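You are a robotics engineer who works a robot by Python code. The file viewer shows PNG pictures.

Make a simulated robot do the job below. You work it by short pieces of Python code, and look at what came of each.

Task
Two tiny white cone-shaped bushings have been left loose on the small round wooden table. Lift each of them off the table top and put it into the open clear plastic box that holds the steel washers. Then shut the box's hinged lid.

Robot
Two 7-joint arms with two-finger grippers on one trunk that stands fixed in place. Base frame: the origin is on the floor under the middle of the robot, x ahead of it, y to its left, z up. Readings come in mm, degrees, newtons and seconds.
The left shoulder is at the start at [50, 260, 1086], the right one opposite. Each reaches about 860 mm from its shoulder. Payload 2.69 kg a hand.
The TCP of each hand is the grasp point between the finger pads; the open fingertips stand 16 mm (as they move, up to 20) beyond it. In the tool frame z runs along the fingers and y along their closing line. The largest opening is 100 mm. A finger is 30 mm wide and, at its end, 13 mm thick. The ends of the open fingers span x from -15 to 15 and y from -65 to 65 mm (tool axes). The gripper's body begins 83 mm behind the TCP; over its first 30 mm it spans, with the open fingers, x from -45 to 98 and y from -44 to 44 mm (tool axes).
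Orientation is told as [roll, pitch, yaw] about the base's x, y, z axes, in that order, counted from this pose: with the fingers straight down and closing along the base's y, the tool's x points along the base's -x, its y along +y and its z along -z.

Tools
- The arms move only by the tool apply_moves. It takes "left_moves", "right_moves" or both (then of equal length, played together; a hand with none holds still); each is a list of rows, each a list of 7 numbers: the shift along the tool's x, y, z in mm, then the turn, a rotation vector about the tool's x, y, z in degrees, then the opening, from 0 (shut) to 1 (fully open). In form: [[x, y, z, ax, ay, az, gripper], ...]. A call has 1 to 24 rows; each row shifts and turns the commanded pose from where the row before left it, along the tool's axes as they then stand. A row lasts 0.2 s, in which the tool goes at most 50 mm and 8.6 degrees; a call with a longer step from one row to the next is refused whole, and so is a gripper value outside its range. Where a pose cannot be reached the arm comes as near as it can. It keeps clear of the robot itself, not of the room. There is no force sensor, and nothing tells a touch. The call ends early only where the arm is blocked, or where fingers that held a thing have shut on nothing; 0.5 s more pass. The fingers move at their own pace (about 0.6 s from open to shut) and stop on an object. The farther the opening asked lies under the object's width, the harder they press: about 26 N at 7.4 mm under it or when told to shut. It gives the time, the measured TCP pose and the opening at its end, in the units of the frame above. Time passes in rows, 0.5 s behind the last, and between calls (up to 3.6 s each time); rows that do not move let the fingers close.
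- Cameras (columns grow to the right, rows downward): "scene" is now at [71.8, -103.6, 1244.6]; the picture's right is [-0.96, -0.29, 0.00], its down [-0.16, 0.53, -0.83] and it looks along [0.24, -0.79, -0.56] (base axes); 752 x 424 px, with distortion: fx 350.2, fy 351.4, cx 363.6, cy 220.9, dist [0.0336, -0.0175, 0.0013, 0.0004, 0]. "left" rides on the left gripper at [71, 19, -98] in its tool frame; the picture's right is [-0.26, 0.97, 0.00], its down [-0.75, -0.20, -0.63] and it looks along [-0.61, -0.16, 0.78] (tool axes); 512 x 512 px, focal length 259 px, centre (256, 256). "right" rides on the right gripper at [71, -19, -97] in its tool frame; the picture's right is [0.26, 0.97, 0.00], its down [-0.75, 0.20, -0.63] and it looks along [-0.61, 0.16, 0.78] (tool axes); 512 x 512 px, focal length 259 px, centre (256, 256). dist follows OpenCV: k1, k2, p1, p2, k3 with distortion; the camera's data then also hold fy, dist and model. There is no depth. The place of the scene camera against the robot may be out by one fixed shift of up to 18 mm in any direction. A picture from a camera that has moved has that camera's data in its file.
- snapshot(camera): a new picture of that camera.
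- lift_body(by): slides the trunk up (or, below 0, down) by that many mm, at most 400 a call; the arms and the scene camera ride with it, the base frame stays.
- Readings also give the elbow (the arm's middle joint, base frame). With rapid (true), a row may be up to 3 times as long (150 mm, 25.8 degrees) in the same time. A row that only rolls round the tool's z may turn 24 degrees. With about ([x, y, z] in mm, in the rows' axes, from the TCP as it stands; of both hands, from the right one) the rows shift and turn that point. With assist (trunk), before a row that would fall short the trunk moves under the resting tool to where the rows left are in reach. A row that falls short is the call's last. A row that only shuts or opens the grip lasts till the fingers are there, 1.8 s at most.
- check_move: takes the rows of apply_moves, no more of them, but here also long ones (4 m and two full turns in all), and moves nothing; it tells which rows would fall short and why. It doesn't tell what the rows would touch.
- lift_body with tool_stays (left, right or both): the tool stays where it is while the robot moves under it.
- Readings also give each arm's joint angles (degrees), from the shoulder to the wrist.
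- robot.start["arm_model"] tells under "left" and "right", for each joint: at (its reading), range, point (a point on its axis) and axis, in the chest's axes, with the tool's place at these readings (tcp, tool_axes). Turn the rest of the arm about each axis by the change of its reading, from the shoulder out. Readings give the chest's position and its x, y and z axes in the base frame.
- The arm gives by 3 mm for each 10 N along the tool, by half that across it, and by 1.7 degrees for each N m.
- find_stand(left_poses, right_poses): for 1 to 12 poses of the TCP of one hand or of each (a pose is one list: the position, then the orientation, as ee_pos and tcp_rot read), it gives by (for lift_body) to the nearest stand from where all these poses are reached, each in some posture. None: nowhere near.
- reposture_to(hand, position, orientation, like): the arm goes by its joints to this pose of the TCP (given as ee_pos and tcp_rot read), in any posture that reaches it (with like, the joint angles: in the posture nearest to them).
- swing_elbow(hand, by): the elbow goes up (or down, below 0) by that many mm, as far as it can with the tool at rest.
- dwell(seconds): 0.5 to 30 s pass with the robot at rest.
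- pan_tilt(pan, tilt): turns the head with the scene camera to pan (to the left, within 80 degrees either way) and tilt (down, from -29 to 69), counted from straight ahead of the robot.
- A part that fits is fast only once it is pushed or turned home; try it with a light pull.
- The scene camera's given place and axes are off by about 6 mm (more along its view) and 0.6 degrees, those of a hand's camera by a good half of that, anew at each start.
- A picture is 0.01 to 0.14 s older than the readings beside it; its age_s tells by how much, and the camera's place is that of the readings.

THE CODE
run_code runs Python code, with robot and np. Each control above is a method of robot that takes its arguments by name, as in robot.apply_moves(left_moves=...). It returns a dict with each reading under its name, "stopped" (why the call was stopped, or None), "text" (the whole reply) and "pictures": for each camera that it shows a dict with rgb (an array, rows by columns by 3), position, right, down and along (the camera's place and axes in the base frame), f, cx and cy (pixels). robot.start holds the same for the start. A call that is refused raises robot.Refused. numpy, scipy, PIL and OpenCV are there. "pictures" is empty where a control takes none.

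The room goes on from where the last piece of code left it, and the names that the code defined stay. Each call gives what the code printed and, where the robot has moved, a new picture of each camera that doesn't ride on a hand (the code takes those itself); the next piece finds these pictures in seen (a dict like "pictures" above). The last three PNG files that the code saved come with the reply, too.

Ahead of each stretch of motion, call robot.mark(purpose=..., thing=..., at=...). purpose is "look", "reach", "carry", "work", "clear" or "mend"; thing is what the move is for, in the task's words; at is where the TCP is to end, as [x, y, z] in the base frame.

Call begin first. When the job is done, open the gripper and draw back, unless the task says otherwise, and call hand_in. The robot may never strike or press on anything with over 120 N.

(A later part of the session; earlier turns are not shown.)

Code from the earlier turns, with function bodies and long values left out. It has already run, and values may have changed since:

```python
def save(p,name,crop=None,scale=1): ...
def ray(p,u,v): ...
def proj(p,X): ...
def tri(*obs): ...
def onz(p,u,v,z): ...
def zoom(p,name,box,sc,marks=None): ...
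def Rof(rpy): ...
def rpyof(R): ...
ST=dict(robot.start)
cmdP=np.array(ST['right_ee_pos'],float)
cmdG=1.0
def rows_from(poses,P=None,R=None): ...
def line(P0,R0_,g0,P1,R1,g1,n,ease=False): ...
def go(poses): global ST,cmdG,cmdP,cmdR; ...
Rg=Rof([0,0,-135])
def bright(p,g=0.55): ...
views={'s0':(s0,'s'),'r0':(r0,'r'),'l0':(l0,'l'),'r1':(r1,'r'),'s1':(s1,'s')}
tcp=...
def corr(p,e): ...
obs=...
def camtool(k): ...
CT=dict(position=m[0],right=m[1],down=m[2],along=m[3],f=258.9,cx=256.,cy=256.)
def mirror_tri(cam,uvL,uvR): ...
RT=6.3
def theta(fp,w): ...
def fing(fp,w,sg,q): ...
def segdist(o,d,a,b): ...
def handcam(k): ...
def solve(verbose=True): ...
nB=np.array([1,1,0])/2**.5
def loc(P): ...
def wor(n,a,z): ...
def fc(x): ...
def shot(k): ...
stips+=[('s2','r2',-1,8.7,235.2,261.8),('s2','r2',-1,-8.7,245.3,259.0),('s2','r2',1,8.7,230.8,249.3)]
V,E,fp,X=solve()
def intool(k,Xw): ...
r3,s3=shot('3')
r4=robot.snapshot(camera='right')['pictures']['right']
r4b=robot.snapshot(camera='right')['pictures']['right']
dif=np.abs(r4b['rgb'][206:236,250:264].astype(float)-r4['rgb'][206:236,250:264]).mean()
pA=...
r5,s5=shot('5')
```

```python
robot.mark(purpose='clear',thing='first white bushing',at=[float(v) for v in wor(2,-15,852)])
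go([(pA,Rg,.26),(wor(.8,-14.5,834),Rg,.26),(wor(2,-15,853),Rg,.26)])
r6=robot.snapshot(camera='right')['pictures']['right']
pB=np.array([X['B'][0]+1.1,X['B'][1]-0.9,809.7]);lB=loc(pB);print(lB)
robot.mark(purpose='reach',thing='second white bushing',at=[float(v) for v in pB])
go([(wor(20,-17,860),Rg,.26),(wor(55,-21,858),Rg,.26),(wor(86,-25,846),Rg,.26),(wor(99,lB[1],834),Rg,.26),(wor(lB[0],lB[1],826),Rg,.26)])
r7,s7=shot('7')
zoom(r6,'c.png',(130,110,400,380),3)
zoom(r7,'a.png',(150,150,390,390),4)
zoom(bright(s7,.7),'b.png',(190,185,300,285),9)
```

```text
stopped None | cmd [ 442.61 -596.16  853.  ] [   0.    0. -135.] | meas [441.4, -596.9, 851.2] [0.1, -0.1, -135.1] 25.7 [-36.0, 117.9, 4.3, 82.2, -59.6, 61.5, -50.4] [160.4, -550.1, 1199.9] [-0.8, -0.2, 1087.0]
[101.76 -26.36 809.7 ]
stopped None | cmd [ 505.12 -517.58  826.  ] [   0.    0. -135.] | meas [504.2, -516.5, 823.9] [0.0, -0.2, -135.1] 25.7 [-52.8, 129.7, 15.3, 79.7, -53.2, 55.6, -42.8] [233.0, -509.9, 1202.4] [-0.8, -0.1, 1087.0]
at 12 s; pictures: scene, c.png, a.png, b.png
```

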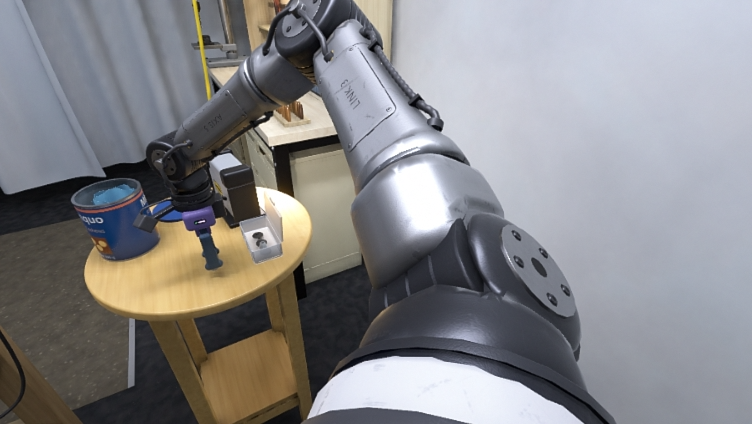

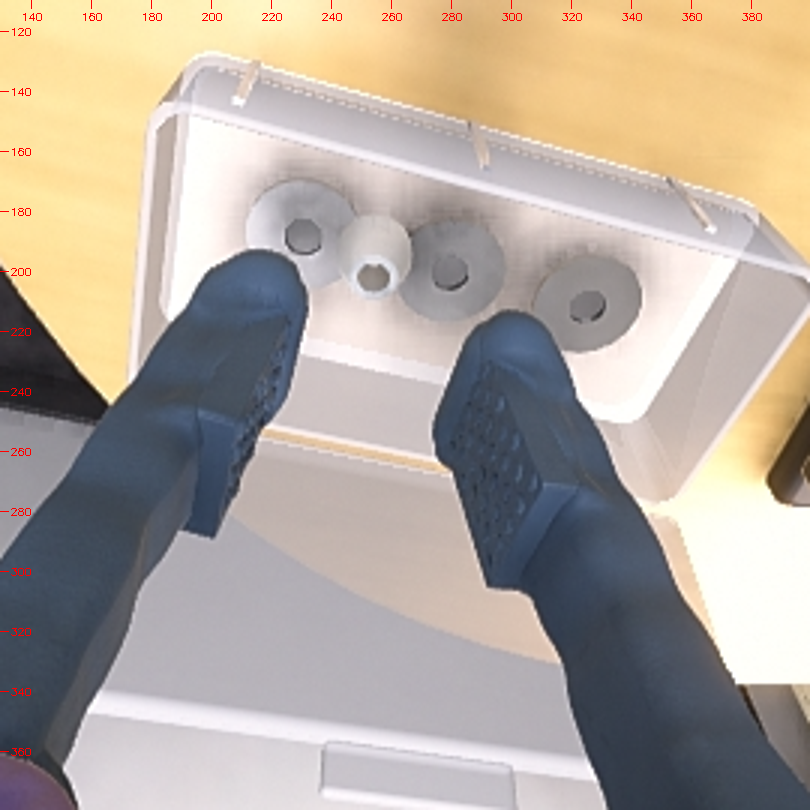

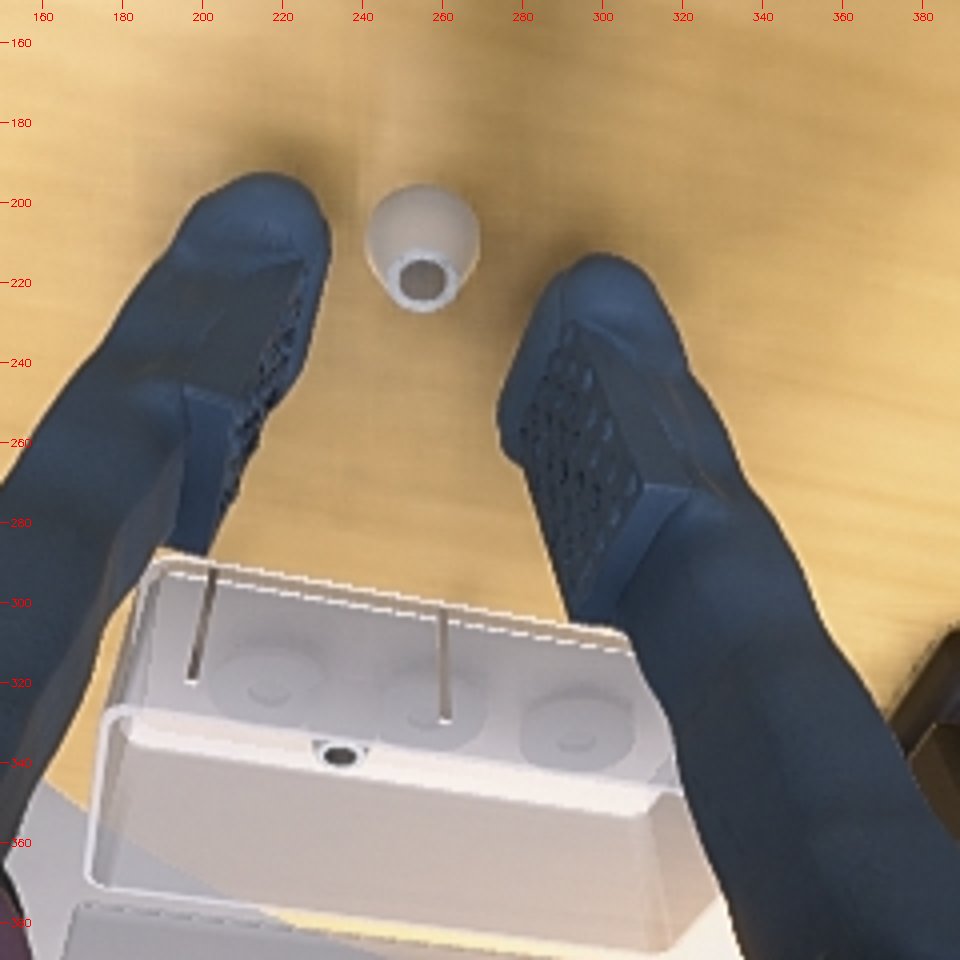

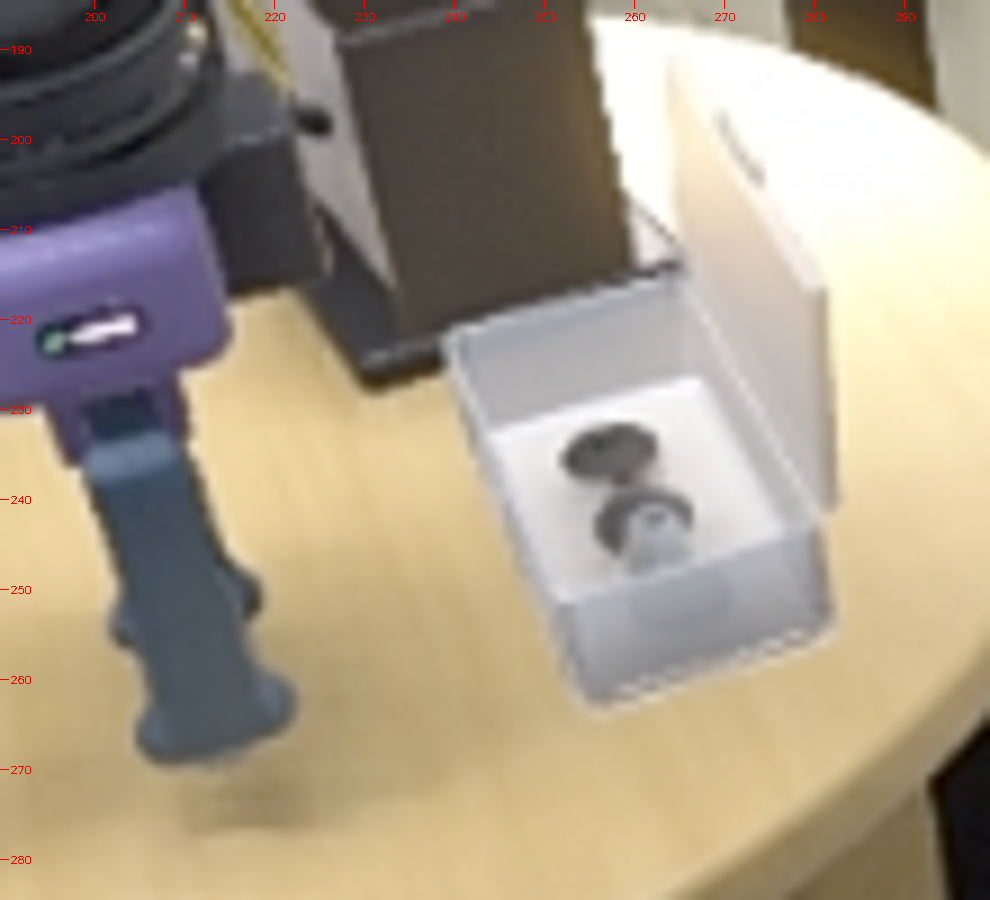

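```python
obs['B'][0]+= [('r7',255.0,219.3),('r3',330.5,145.9)]
obs['w3'][0]+= [('r5',335.4,237),('r7',293.5,333.7)]
obs['w1'][0].append(('r7',216.3,322.5))
obs['rib1']=([('r1',232.5,224.6),('r5',196.8,164.6),('r7',197.3,319.8)],.5)
obs['rib2']=([('r5',298.4,191),('r7',260.8,329.7)],.5)
obs['rib3']=([('r1',345.5,249.8),('r5',388,213.5)],.5)
stips+=[('s7','r7',-1,8.7,208.2,265.8),('s7','r7',-1,-8.7,218.8,263.0)]
V,E,fp,X=solve();C=corr(CT,E['r'])
print(camtool('r7')[0]);print('B via cam',intool('r7',X['B']),'A at grasp',intool('r3',X['A']),'w2 at r5',intool('r5',X['w2']))
```

```text
Traceback (most recent call last):
  File "code20", line 2, in <module>
    obs['B'][0]+= [('r7',255.0,219.3),('r3',330.5,145.9)]
    ~~~~~~~~^^^
TypeError: 'tuple' object does not support item assignment
at 12 s; pictures: none, as the robot has not moved
```

```python
print(obs['B'])
obs['w3'][0].extend([('r5',335.4,237),('r7',293.5,333.7)])
obs['w1'][0].append(('r7',216.3,322.5))
obs['rib1']=([('r1',232.5,224.6),('r5',196.8,164.6),('r7',197.3,319.8)],.5)
obs['rib2']=([('r5',298.4,191),('r7',260.8,329.7)],.5)
obs['rib3']=([('r1',345.5,249.8),('r5',388,213.5)],.5)
stips+=[('s7','r7',-1,8.7,208.2,265.8),('s7','r7',-1,-8.7,218.8,263.0)]
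V,E,fp,X=solve();C=corr(CT,E['r'])
print(camtool('r7')[0]);print('B via cam',intool('r7',X['B']),'A at grasp',intool('r3',X['A']),'w2 at r5',intool('r5',X['w2']))
```

```text
([('s0', 212.4, 262.4), ('r0', 151.6, 204.7), ('l0', 10.2, 224.5), ('r1', 292.9, 112.9), ('r2', 319.3, 135.3), ('r7', 255.0, 219.3), ('r3', 330.5, 145.9)], 0.3)
cost 24.293482602400392 129
 res A [ 0.24  0.07  0.14 -0.21  0.15 -0.1   0.    0.01]
 res B [ 0.11 -0.17 -0.4  -0.08 -0.21  0.06 -0.12 -0.07  0.18 -0.11 -0.24 -0.03
  0.06  0.01]
 res w1 [ 0.03 -0.01 -0.25  0.56 -0.34 -0.23  0.65 -0.45]
 res w2 [ 0.83  0.3  -0.16  0.35  0.01 -0.21]
 res pads [ 0.47 -0.25  0.94 -0.32  0.46  0.09  0.02  0.24 -0.29 -0.44 -1.43 -0.52
  0.9   0.39 -0.18 -0.55 -0.25  1.03  0.89 -1.13 -0.67 -0.27 -0.27 -0.07
  0.   -0.06  1.38  0.08 -0.06  0.73  0.25  0.63 -0.39 -0.09 -0.66 -0.08]
 res piv [ 0.39 -0.16 -0.09 -0.  ]
 res sil [-0.15  0.39 -0.71 -0.77 -0.26 -0.08 -0.08 -0.17  0.87 -0.05  0.58  0.02
  0.09  0.39 -0.45 -0.27  0.91  0.11]
 res stips [-0.35 -1.18 -2.17 -0.61  0.73 -0.52 -0.56 -0.51  1.2   1.11 -0.17  0.69
 -1.7   0.5 ]
s [ -1.04  -5.96 -11.96  -0.06   0.36   0.02] [4.14 4.02 4.99 0.31 0.32 0.32]
r [ 0.65  0.6   2.1   0.11  0.18 -0.08] [0.3  0.45 0.55 0.16 0.14 0.11]
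l [-1.06 -0.69 -0.79 -0.03 -0.4  -0.1 ] [1.98 1.59 2.21 0.18 0.19 0.19]
fp [ 30.76 -75.72  10.45  -4.35  -7.03  -4.05 -34.44  12.96] [0.56 0.89 0.14 0.22 0.56 0.25 0.44 1.65]
A [ 458.66 -538.43  802.56] [0.37 0.47 0.73]
B [ 504.4  -516.63  802.5 ] [0.37 0.45 0.74]
w1 [ 429.44 -585.92  795.74] [0.5  0.66 0.84]
w2 [ 451.99 -608.42  795.67] [0.54 0.75 0.85]
w3 [ 474.85 -631.19  795.56] [0.51 0.82 0.86]
lidn [ 383.89 -592.71  885.03] [0.75 0.84 0.93]
bb [ 550.39 -639.75  791.88] [1.38 2.44 2.9 ]
rib1 [ 440.35 -553.95  818.37] [0.57 0.6  0.98]
rib2 [ 469.83 -583.76  818.03] [0.49 0.79 1.01]
rib3 [ 499.63 -613.54  817.56] [0.55 2.04 2.48]
[ 69.77 -17.8  -98.94]
B via cam [ 1.11  0.01 22.52] A at grasp [0.28 1.28 9.8 ] w2 at r5 [-0.62 16.02 26.55]
at 12 s; pictures: none, as the robot has not moved
```

```python
n0,a0=lB[0]+.6,lB[1]
go([(wor(n0,a0,817),Rg,.26),(wor(n0,a0,812.5),Rg,.26),(wor(n0,a0,811.2),Rg,.26)])
r8,s8=shot('8')
zoom(r8,'a.png',(170,170,340,350),6)
```

```text
stopped None | cmd [ 505.54 -517.16  811.2 ] [   0.    0. -135.] | meas [504.8, -516.9, 811.7] [0.1, -0.1, -135.1] 25.7 [-54.9, 129.9, 15.8, 79.2, -53.1, 54.0, -42.9] [239.5, -512.0, 1196.5] [-0.9, -0.1, 1087.0]
at 13 s; pictures: scene, a.png
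```

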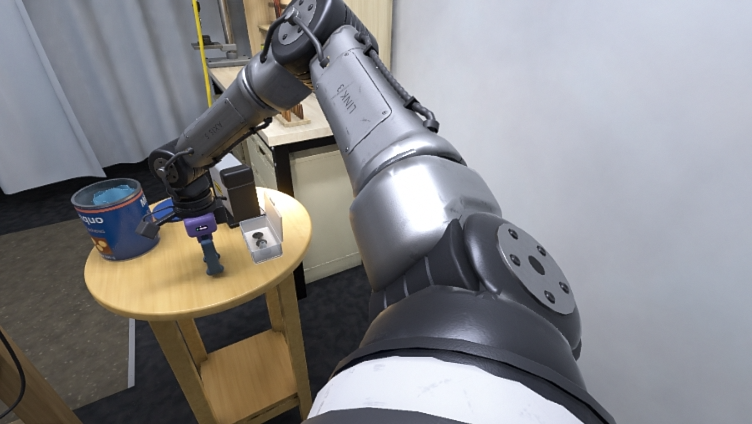

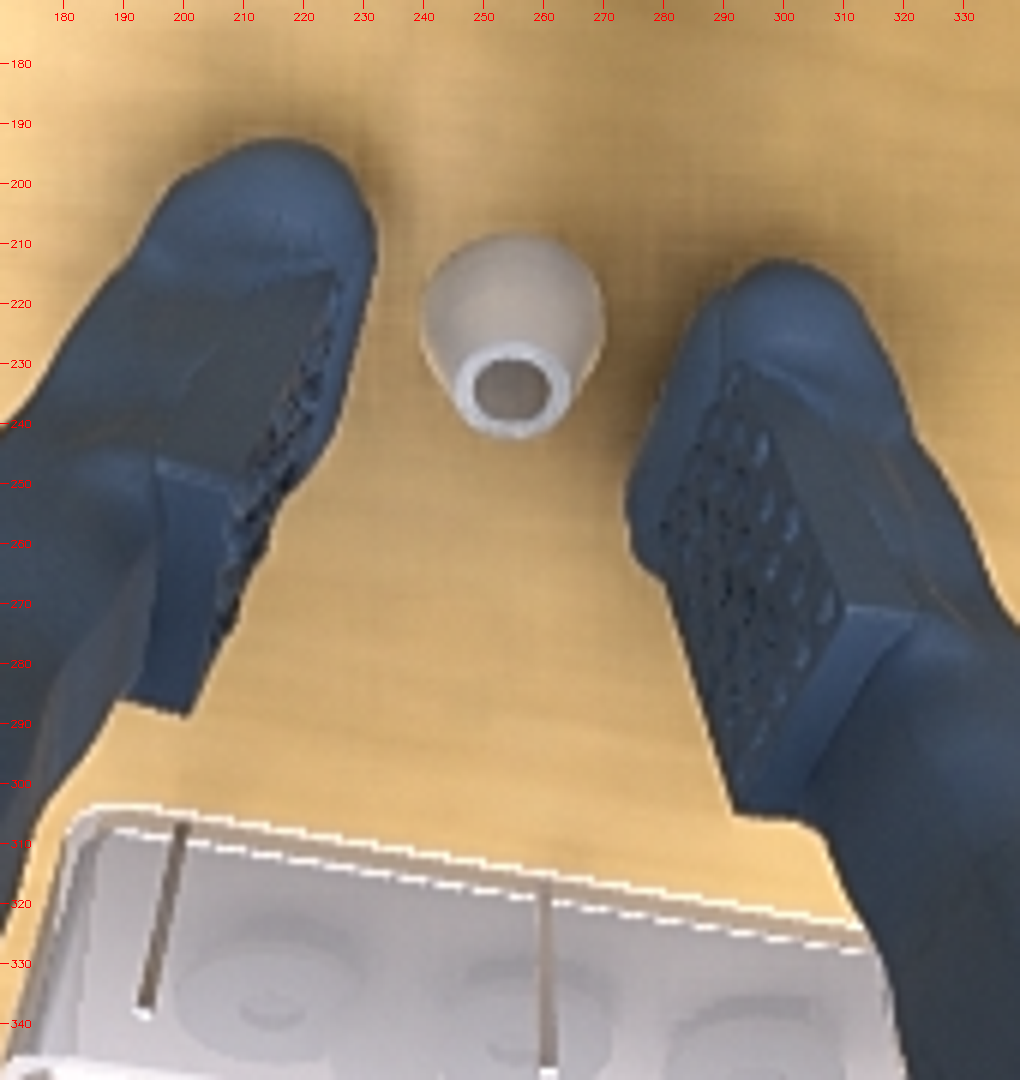

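```python
G=.075
res=go([(wor(n0,a0,810),Rg,.17),(wor(n0,a0,810),Rg,G)])
if 9.3<res['right_gripper_width']<16:
    pP=wor(.8,17.5,821)
    robot.mark(purpose='carry',thing='second white bushing',at=[float(v) for v in pP])
    go([(wor(n0,a0,817),Rg,G),(wor(100,-25.5,831),Rg,G),(wor(89,-21,847),Rg,G),(wor(68,-12,858),Rg,G),(wor(43,-1,861),Rg,G),(wor(20,9,860),Rg,G),(wor(5,15.5,854),Rg,G),(wor(1,17.5,841),Rg,G),(wor(.8,17.5,828),Rg,G),(pP,Rg,G)])
r9,s9=shot('9')
zoom(r9,'a.png',(90,100,380,390),4)
zoom(bright(s9,.7),'b.png',(200,185,300,285),9)
```

```text
stopped None | cmd [ 505.54 -517.16  810.  ] [   0.    0. -135.] | meas [504.3, -516.8, 811.2] [-0.3, 0.1, -135.1] 11.8 [-55.3, 129.7, 16.1, 78.8, -52.7, 54.2, -43.4] [237.7, -507.8, 1194.5] [-1.1, -0.0, 1087.1]
stopped stopped in row 3 (right hand): the held thing left the tool; the commanded pose is now the measured one | cmd [ 464.74 -619.99  821.  ] [   0.    0. -135.] | meas [503.5, -520.6, 834.7] [-0.1, 0.2, -135.1] 7.6 [-51.4, 129.1, 15.1, 79.6, -53.0, 56.8, -43.7] [227.7, -512.8, 1204.5] [-1.1, -0.0, 1087.0]
at 15 s; pictures: scene, a.png, b.png
```

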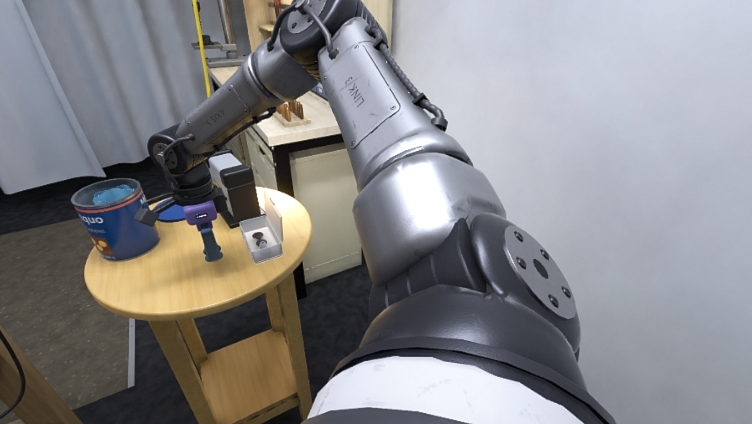

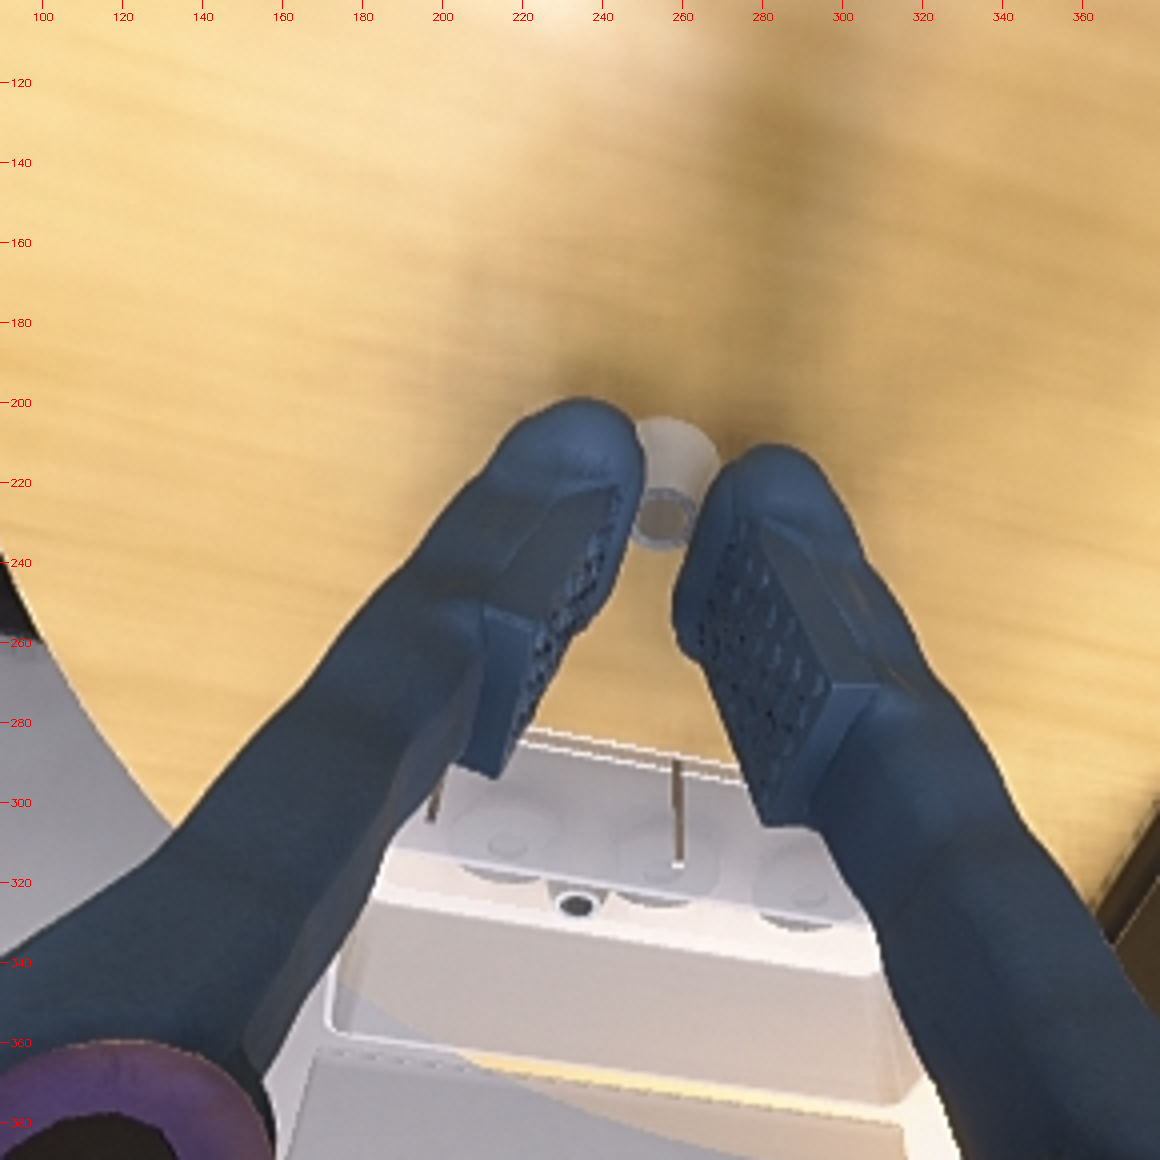

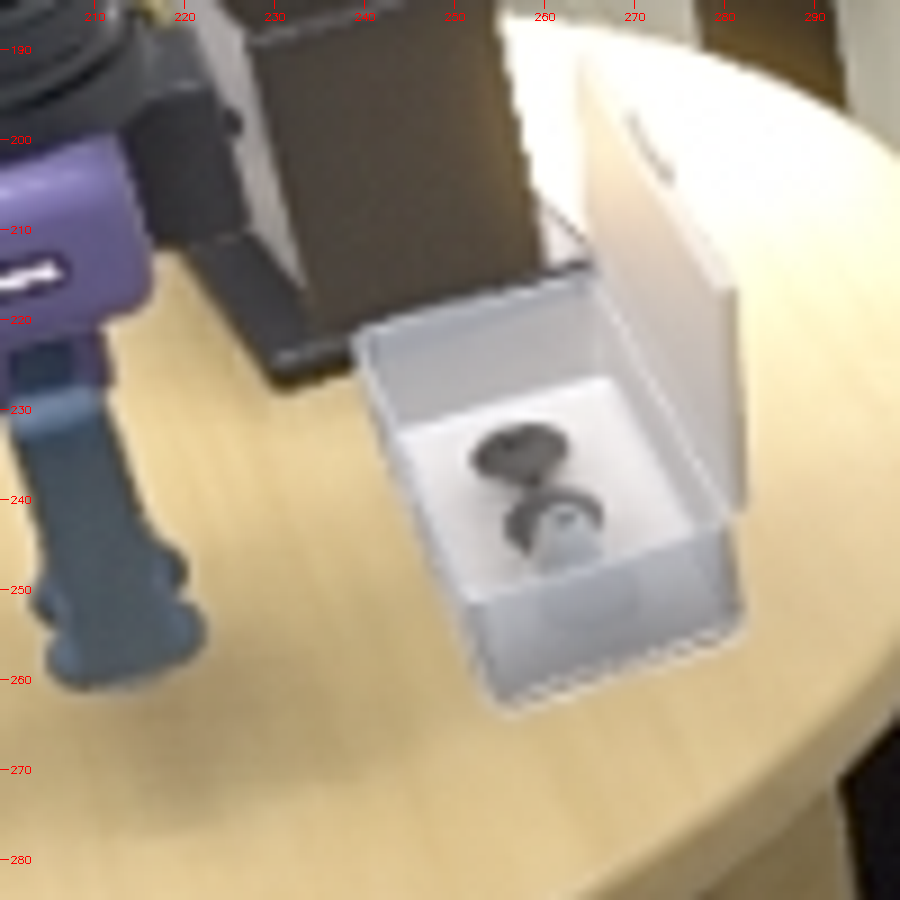

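```python
cmdP=np.array(ST['right_ee_pos'],float);cmdR=Rof(ST['right_tcp_rot'])
Pc=r9['position']-cmdR@CT['position'];print(cmdP,Pc);cmdP=(cmdP+Pc)/2;print(loc(cmdP))
def go(poses):
    global cmdP,cmdR,cmdG,ST
    res=robot.apply_moves(right_moves=rows_from(poses));ST=res
    cmdP,cmdR,cmdG=np.array(poses[-1][0],float),poses[-1][1],poses[-1][2]
    if res['stopped']: cmdP=np.array(res['right_ee_pos'],float);cmdR=Rof(res['right_tcp_rot'])
    print('stopped',res['stopped'],'| cmd',loc(cmdP),rpyof(cmdR),'| meas',loc(np.array(res['right_ee_pos'])),res['right_tcp_rot'],res['right_gripper_width'],res['right_joint angles'])
    return res
robot.mark(purpose='carry',thing='second white bushing',at=[float(v) for v in pP])
go([(wor(94,-23,843),Rg,G),(wor(81,-17,853),Rg,G),(wor(62,-9,860),Rg,G),(wor(41,0,862),Rg,G),(wor(20,9,861),Rg,G),(wor(5,15.5,855),Rg,G),(wor(1,17.5,842),Rg,G),(wor(.8,17.5,829),Rg,G),(pP,Rg,G)])
r10,s10=shot('10')
zoom(r10,'a.png',(90,100,380,390),4)
zoom(bright(s10,.7),'b.png',(200,185,300,285),9)
```

```text
[ 503.5 -520.6  834.7] [ 501.74 -520.81  833.52]
[ 97.79 -25.92 834.11]
stopped None | cmd [  0.8  17.5 821. ] [   0.    0. -135.] | meas [  0.55  19.1  821.7 ] [-0.2, 0.1, -135.0] 6.8 [-51.2, 119.9, 12.5, 70.4, -53.6, 60.1, -57.7]
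at 18 s; pictures: scene, a.png, b.png
```

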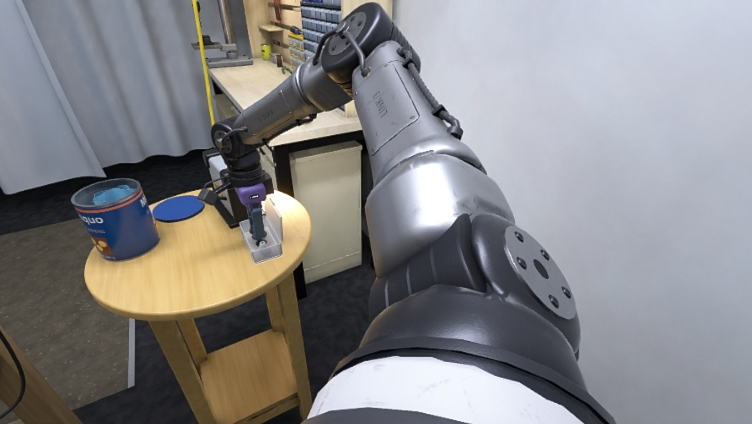

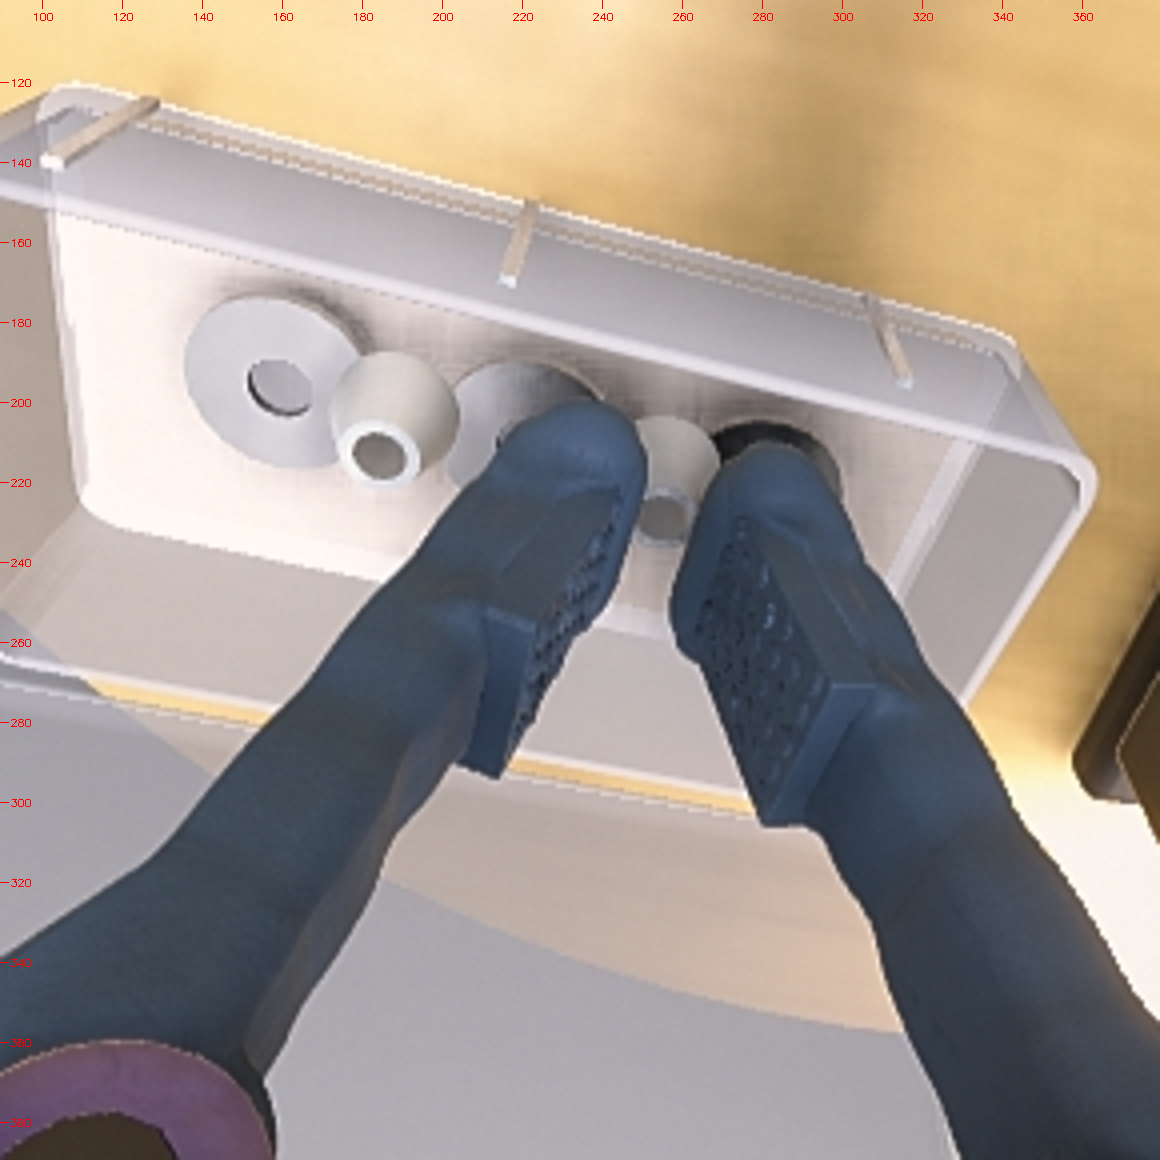

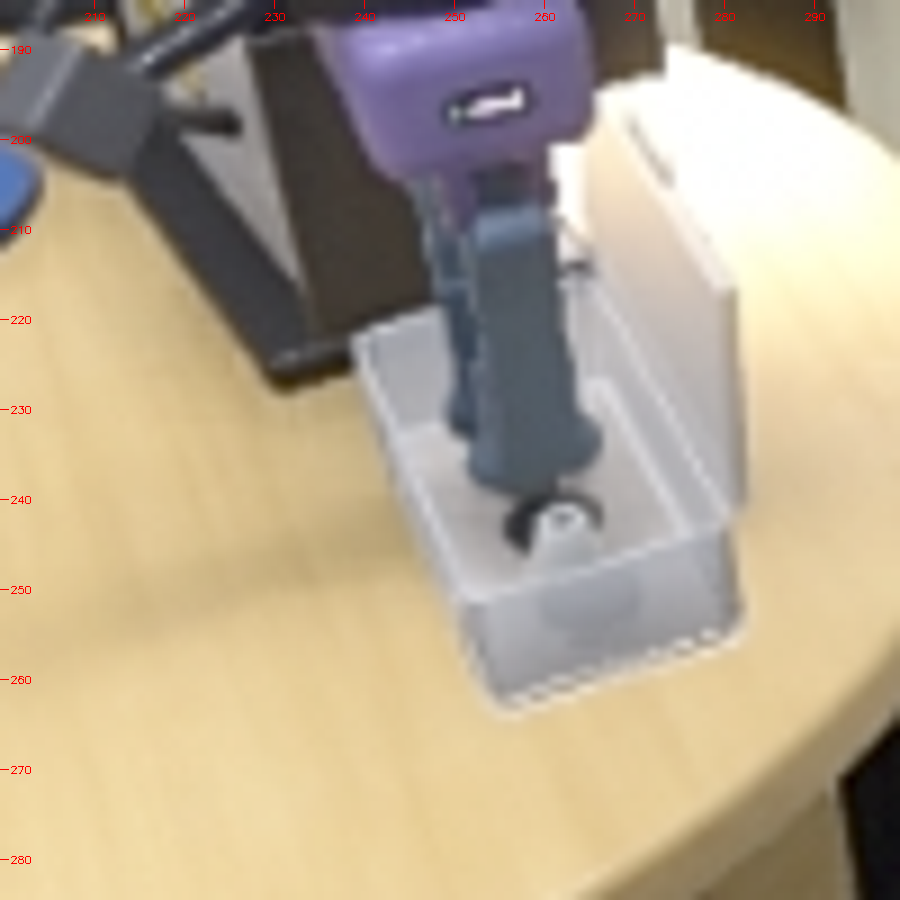

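```python
g=.22
robot.mark(purpose='clear',thing='second white bushing',at=[float(v) for v in wor(0,15,868)])
go([(pP,Rg,g),(wor(.8,17.5,838),Rg,g),(wor(0,15,868),Rg,g)])
r11,s11=shot('11')
robot.mark(purpose='reach',thing="box's hinged lid",at=[float(v) for v in wor(-63,0,886)])
go([(wor(-3,11,896),Rg,g),(wor(-13,7,919),Rg,g),(wor(-33,3,929),Rg,g),(wor(-56,0,923),Rg,g),(wor(-65,0,903),Rg,g),(wor(-63,0,886),Rg,g)])
r12,s12=shot('12')
zoom(r11,'c.png',(70,90,380,390),3)
zoom(r12,'a.png',(100,0,420,320),3)
zoom(bright(s12,.8),'b.png',(215,160,325,280),8)
```

```text
stopped None | cmd [  0.  15. 868.] [   0.    0. -135.] | meas [ -3.19  14.93 866.7 ] [-0.1, 0.2, -135.0] 22.0 [-41.8, 119.4, 9.4, 72.7, -55.4, 65.3, -56.6]
stopped None | cmd [-63.  -0. 886.] [   0.    0. -135.] | meas [-65.49  -0.13 884.7 ] [-0.2, 0.1, -135.0] 22.0 [-22.3, 111.5, -2.9, 77.8, -63.2, 70.1, -58.3]
at 21 s; pictures: scene, c.png, a.png, b.png
```

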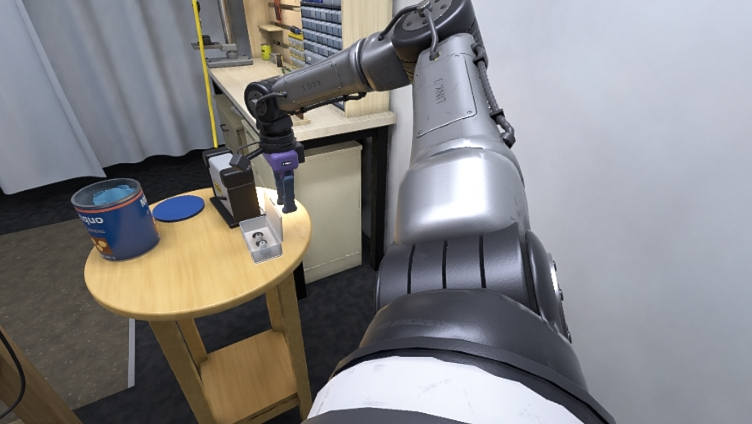

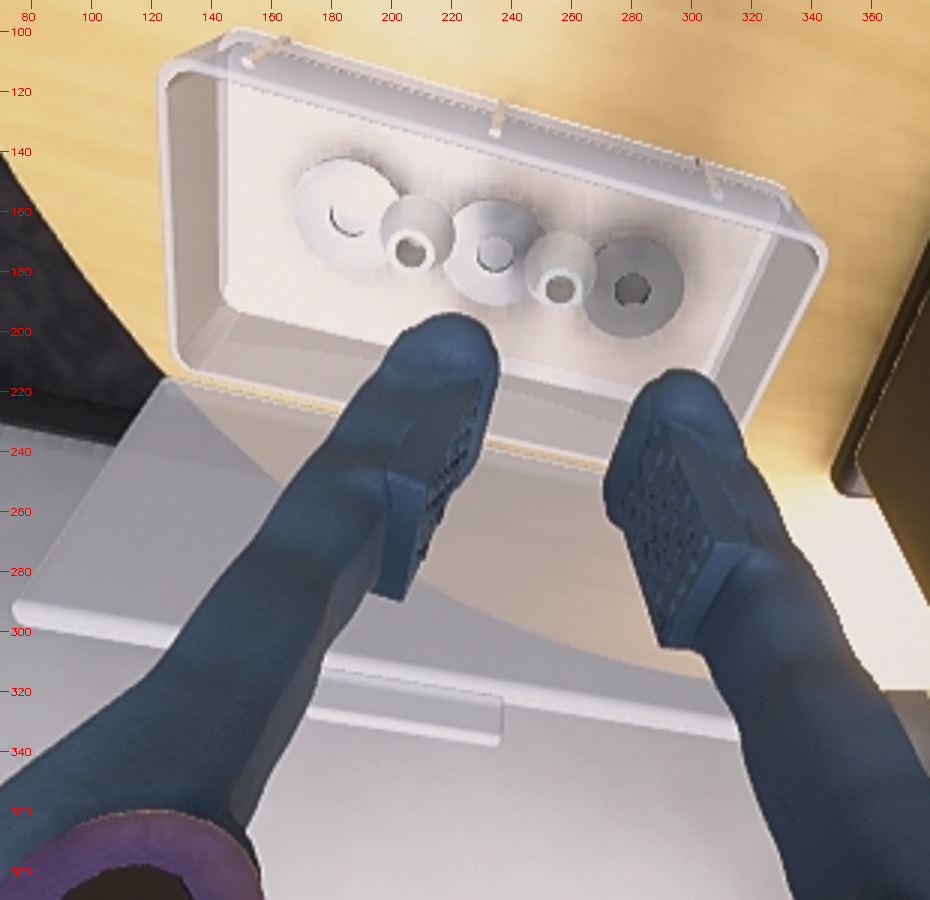

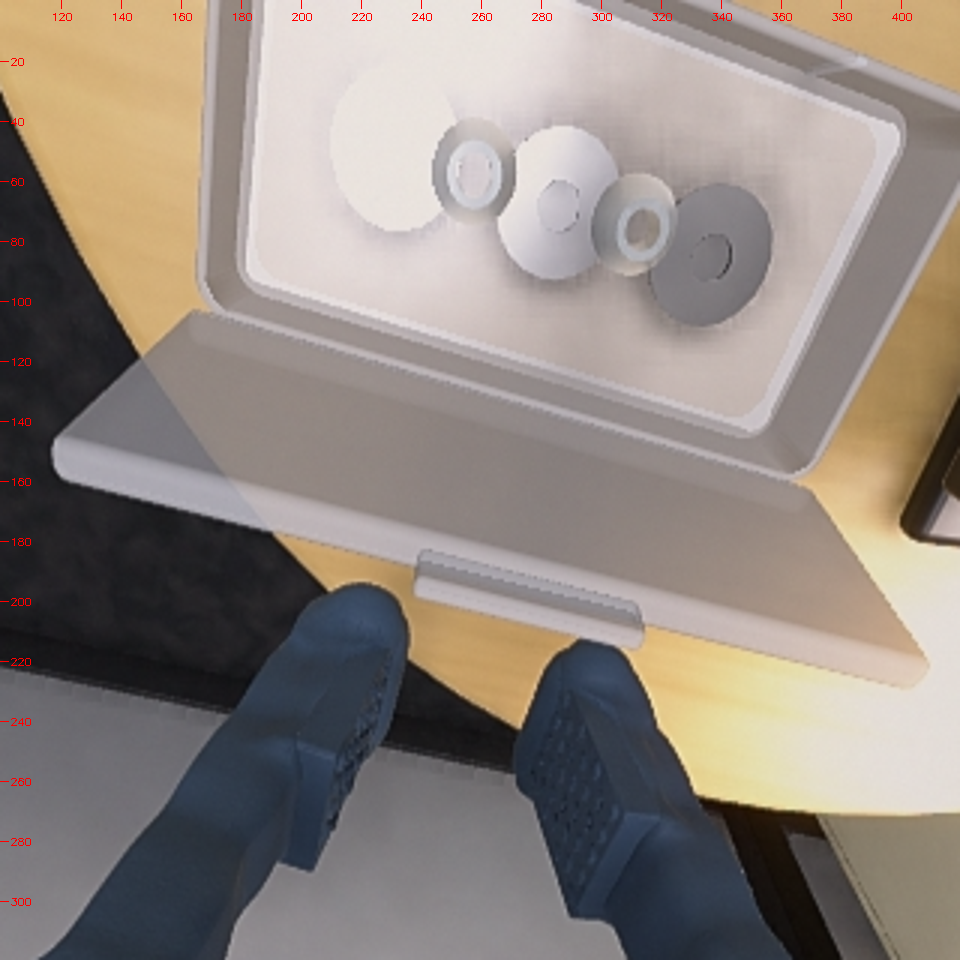

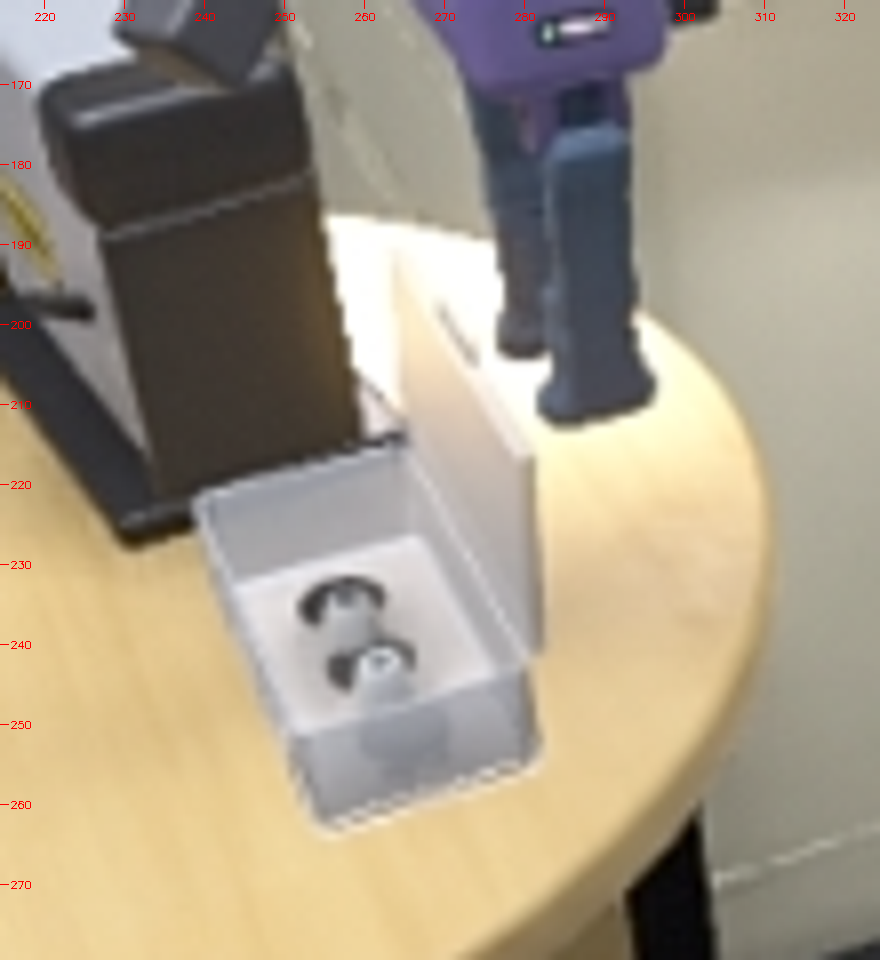

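```python
obs['w1'][0].extend([('r11',185.7,162),('r10',159.3,196.3)]);obs['w2'][0].extend([('r11',234.7,174.3),('r12',285.7,68)]);obs['w3'][0].extend([('r11',280.3,186),('r12',336.5,85)])
obs['rib1'][0].extend([('r11',152,110.3),('r10',101.8,139.6)]);obs['rib2'][0].extend([('r11',234.7,133.7),('r10',216.3,169.6)]);obs['rib3'][0].extend([('r10',315.8,195.2)])
obs['lidn'][0].extend([('r11',73.3,292),('r12',116.7,149)])
obs['tabn']=([('r1',252.7,388.5),('r12',237.5,195)],1.)
obs['tabf']=([('r1',297.3,393),('r12',314,212),('r11',236.5,336.5)],1.)
obs['lidlow']=([('r1',200.3,291),('r12',164,102.7),('r11',124,215.3),('r7',169,375)],1.)
V,E,fp,X=solve(False);C=corr(CT,E['r'])
for k in ('w1','w2','w3','rib1','rib2','rib3','lidn','tabn','tabf','lidlow'): print(k,loc(X[k]))
def line2d(ob):
    A=[];b=[]
    for v,u,w in ob:
        o,d=ray(V[v] if isinstance(v,str) else v,u,w);o=loc(o)[[0,2]];d=np.array([d@nB,d[2]]);m=np.array([-d[1],d[0]])/np.linalg.norm(d);A.append(m);b.append(m@o)
    x=np.linalg.lstsq(np.array(A),np.array(b),rcond=None)[0];return x,np.array(A)@x-b
print('back rim',line2d([('r12',270,131.5),('r1',250,295),('r7',240,378),('r5',250,292.5)]))
print('front rim',line2d([('r1',250,235.2),('r7',215,331.5),('r5',250,186.5),('r2',260,280.5)]))
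print('lid inner top edge',line2d([('r12',200,165.5),('r1',220,367.5),('r11',100,293.3)]))
o,d=ray(V['r12'],200,180);print('outer top edge',loc(onz(V['r12'],200,180,885)))
print('tcp via cam',loc(V['r12']['position']-tcp['r12'][1]@C['position']))
```

```text
w1 [ -0.48 -31.47 795.42]
w2 [ -0.37   0.64 795.34]
w3 [ -0.24  32.82 795.27]
rib1 [ 29.91 -46.38 818.09]
rib2 [ 29.79  -4.3  817.82]
rib3 [ 29.86  37.73 817.57]
lidn [-36.88 -59.02 884.61]
tabn [-39.07 -13.7  892.6 ]
tabf [-38.33  16.31 892.43]
lidlow [-30.15 -58.77 826.92]
back rim (array([-29.77, 822.43]), array([ 0.04, -0.11,  0.08,  0.  ]))
front rim (array([ 29.  , 824.02]), array([ 0.41,  0.06, -0.16, -0.3 ]))
lid inner top edge (array([-35.29, 883.67]), array([ 0.05,  0.14, -0.18]))
outer top edge [-40.41 -28.67 885.  ]
tcp via cam [-65.93  -0.48 884.97]
at 21 s; pictures: none, as the robot has not moved
```

```python
def lidpose(phi,rho=50,t=4.2):
    f=np.radians(phi);n=-30+rho*np.cos(f)-(t+RT)*np.sin(f);z=825+rho*np.sin(f)+(t+RT)*np.cos(f)
    return wor(n-8.7+1,0.5,z+12.4)
robot.mark(purpose='work',thing="box's hinged lid",at=[float(v) for v in lidpose(0,53)])
go([(lidpose(p),Rg,g) for p in (97,89,79,68,57,46)])
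r13,s13=shot('13')
zoom(r13,'a.png',(100,30,420,350),3)
zoom(bright(s13,.8),'b.png',(215,160,325,280),8)
```

```text
stopped None | cmd [-10.52   0.5  880.66] [   0.    0. -135.] | meas [ -9.49   1.   878.7 ] [-0.2, 0.1, -135.0] 22.0 [-35.0, 117.3, 6.4, 77.3, -58.7, 66.9, -54.2]
at 22 s; pictures: scene, a.png, b.png
```

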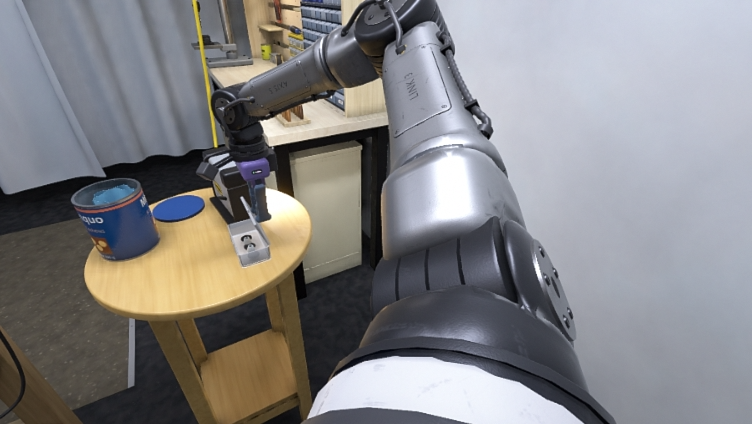

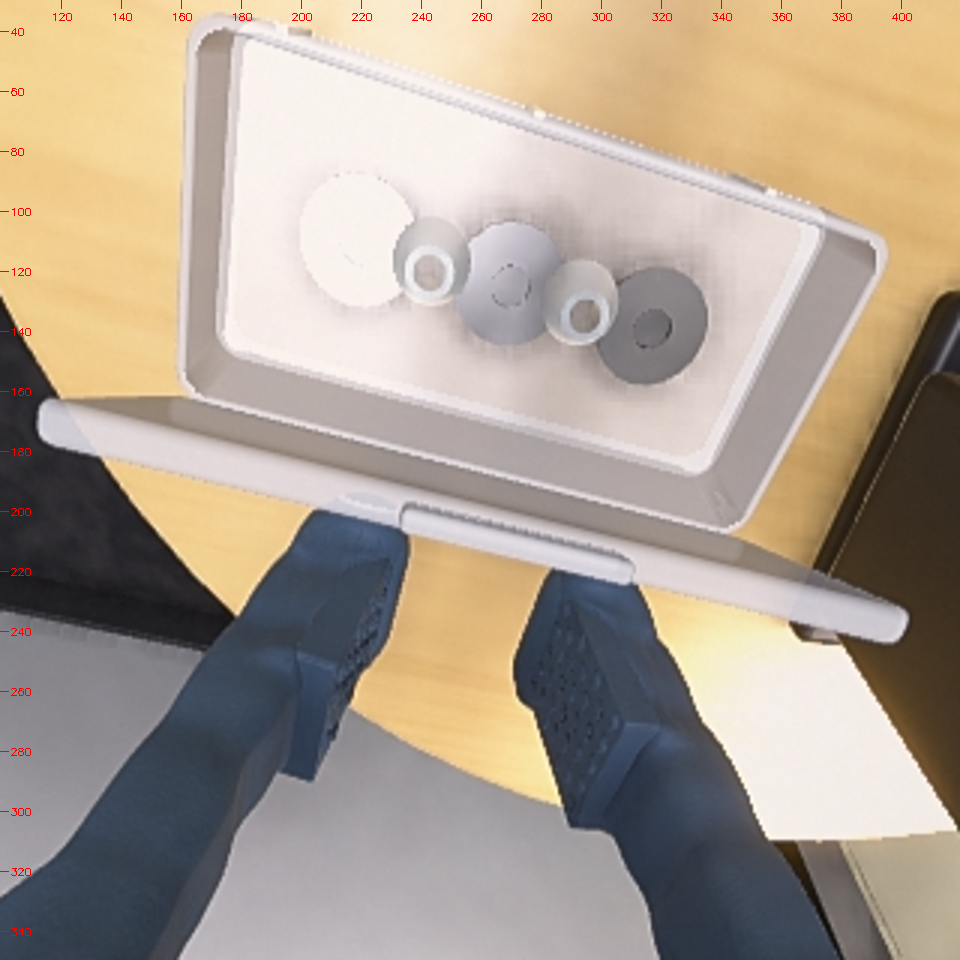

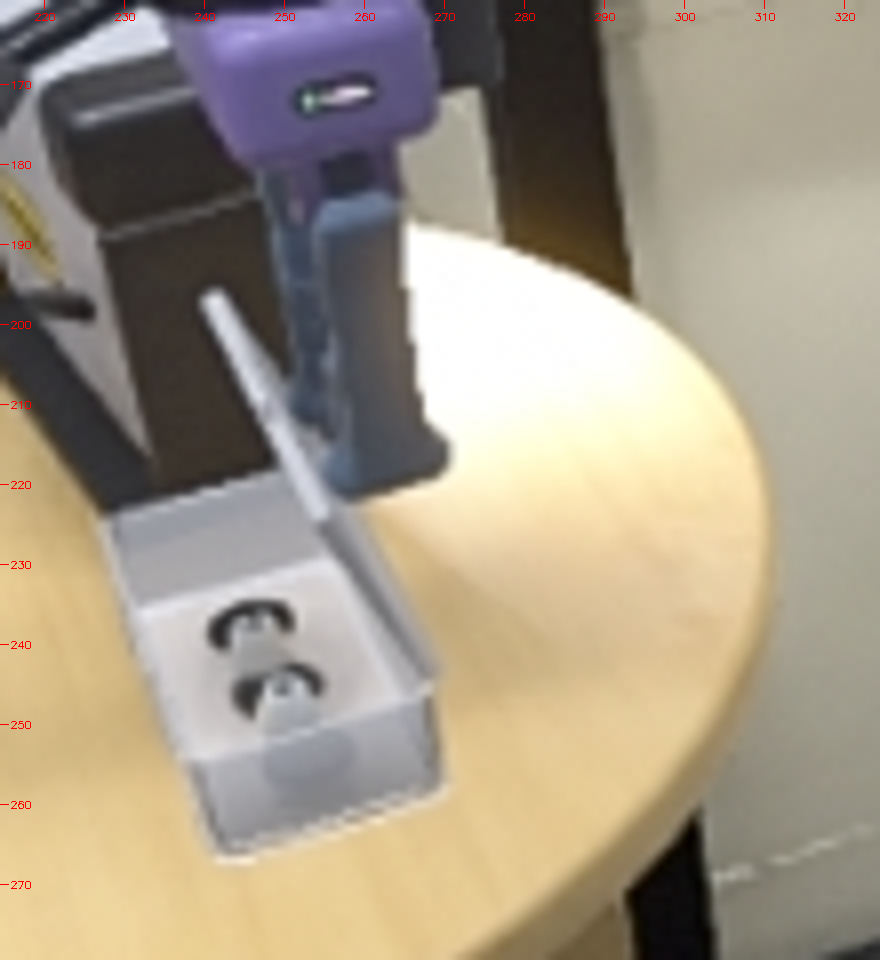

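```python
def cam(k): return corr(handcam(k),E['r'])
def scam(k): return corr(views[k][0],E['s'])
c=cam('r13');s_=scam('s13')
for nm,uv in {'w1':(218.7,109.5),'w2':(269.5,124.5),'w3':(317,139)}.items(): print(nm,loc(onz(c,*uv,795.3)))
for nm,uv,z in [('rib2',(279,66.7),817.8),('rib3',(356.5,93.3),817.7),('back rim',(200,171),823.5),('back rim',(320,201.5),823.5)]: print(nm,loc(onz(c,*uv,z)))
print('scene corner',loc(onz(s_,241.8,267.3,792)),loc(onz(s_,255,263.5,792)))
for nm,a,b in [('lid near',(112,170),(254.5,224.5)),('lid far',(402,238),(241,195.7))]:
    P,e=tri((c,*a),(s_,*b));print(nm,loc(P),e)
for z in (878,880,882,884): print(z,loc(onz(c,112,170,z)),loc(onz(c,402,238,z)),loc(onz(c,180,192,z)))
print('black base',loc(X['bb']))
```

```text
w1 [ 25.48 -31.62 795.3 ]
w2 [ 25.57   0.83 795.3 ]
w3 [ 25.39  33.27 795.3 ]
rib2 [ 55.79  -4.41 817.8 ]
rib3 [ 55.63  37.79 817.7 ]
back rim [ -3.88 -34.46 823.5 ]
back rim [ -3.67  42.44 823.5 ]
scene corner [ 53.72 -56.64 792.  ] [ 28.16 -57.61 792.  ]
lid near [ 13.67 -58.35 882.59] [0.6, 0.6]
lid far [ 13.4   61.35 882.38] [0.8, 0.8]
878 [ 10.73 -60.44 878.  ] [ 12.07  64.48 878.  ] [  8.41 -34.77 878.  ]
880 [ 11.74 -59.54 880.  ] [ 13.06  62.8  880.  ] [  9.47 -34.4  880.  ]
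882 [ 12.76 -58.64 882.  ] [ 14.05  61.12 882.  ] [ 10.53 -34.03 882.  ]
884 [ 13.77 -57.74 884.  ] [ 15.03  59.45 884.  ] [ 11.6  -33.66 884.  ]
black base [ 47.2   92.4  791.54]
at 22 s; pictures: none, as the robot has not moved
```

```python
g=.42
robot.mark(purpose='mend',thing="box's hinged lid",at=[float(v) for v in wor(8.5,1,906.5)])
go([(wor(-11,.5,891),Rg,g),(wor(-8,.7,904),Rg,g),(wor(0,1,909),Rg,g),(wor(8.5,1,906.5),Rg,g)])
r14,s14=shot('14')
zoom(r14,'a.png',(100,30,420,350),3)
zoom(bright(s14,.8),'b.png',(205,160,315,280),8)
```

```text
stopped None | cmd [  8.5   1.  906.5] [   0.    0. -135.] | meas [  7.41   0.79 906.5 ] [-0.2, 0.1, -135.0] 42.1 [-34.5, 120.1, 8.0, 76.6, -56.9, 69.5, -53.2]
at 23 s; pictures: scene, a.png, b.png
```

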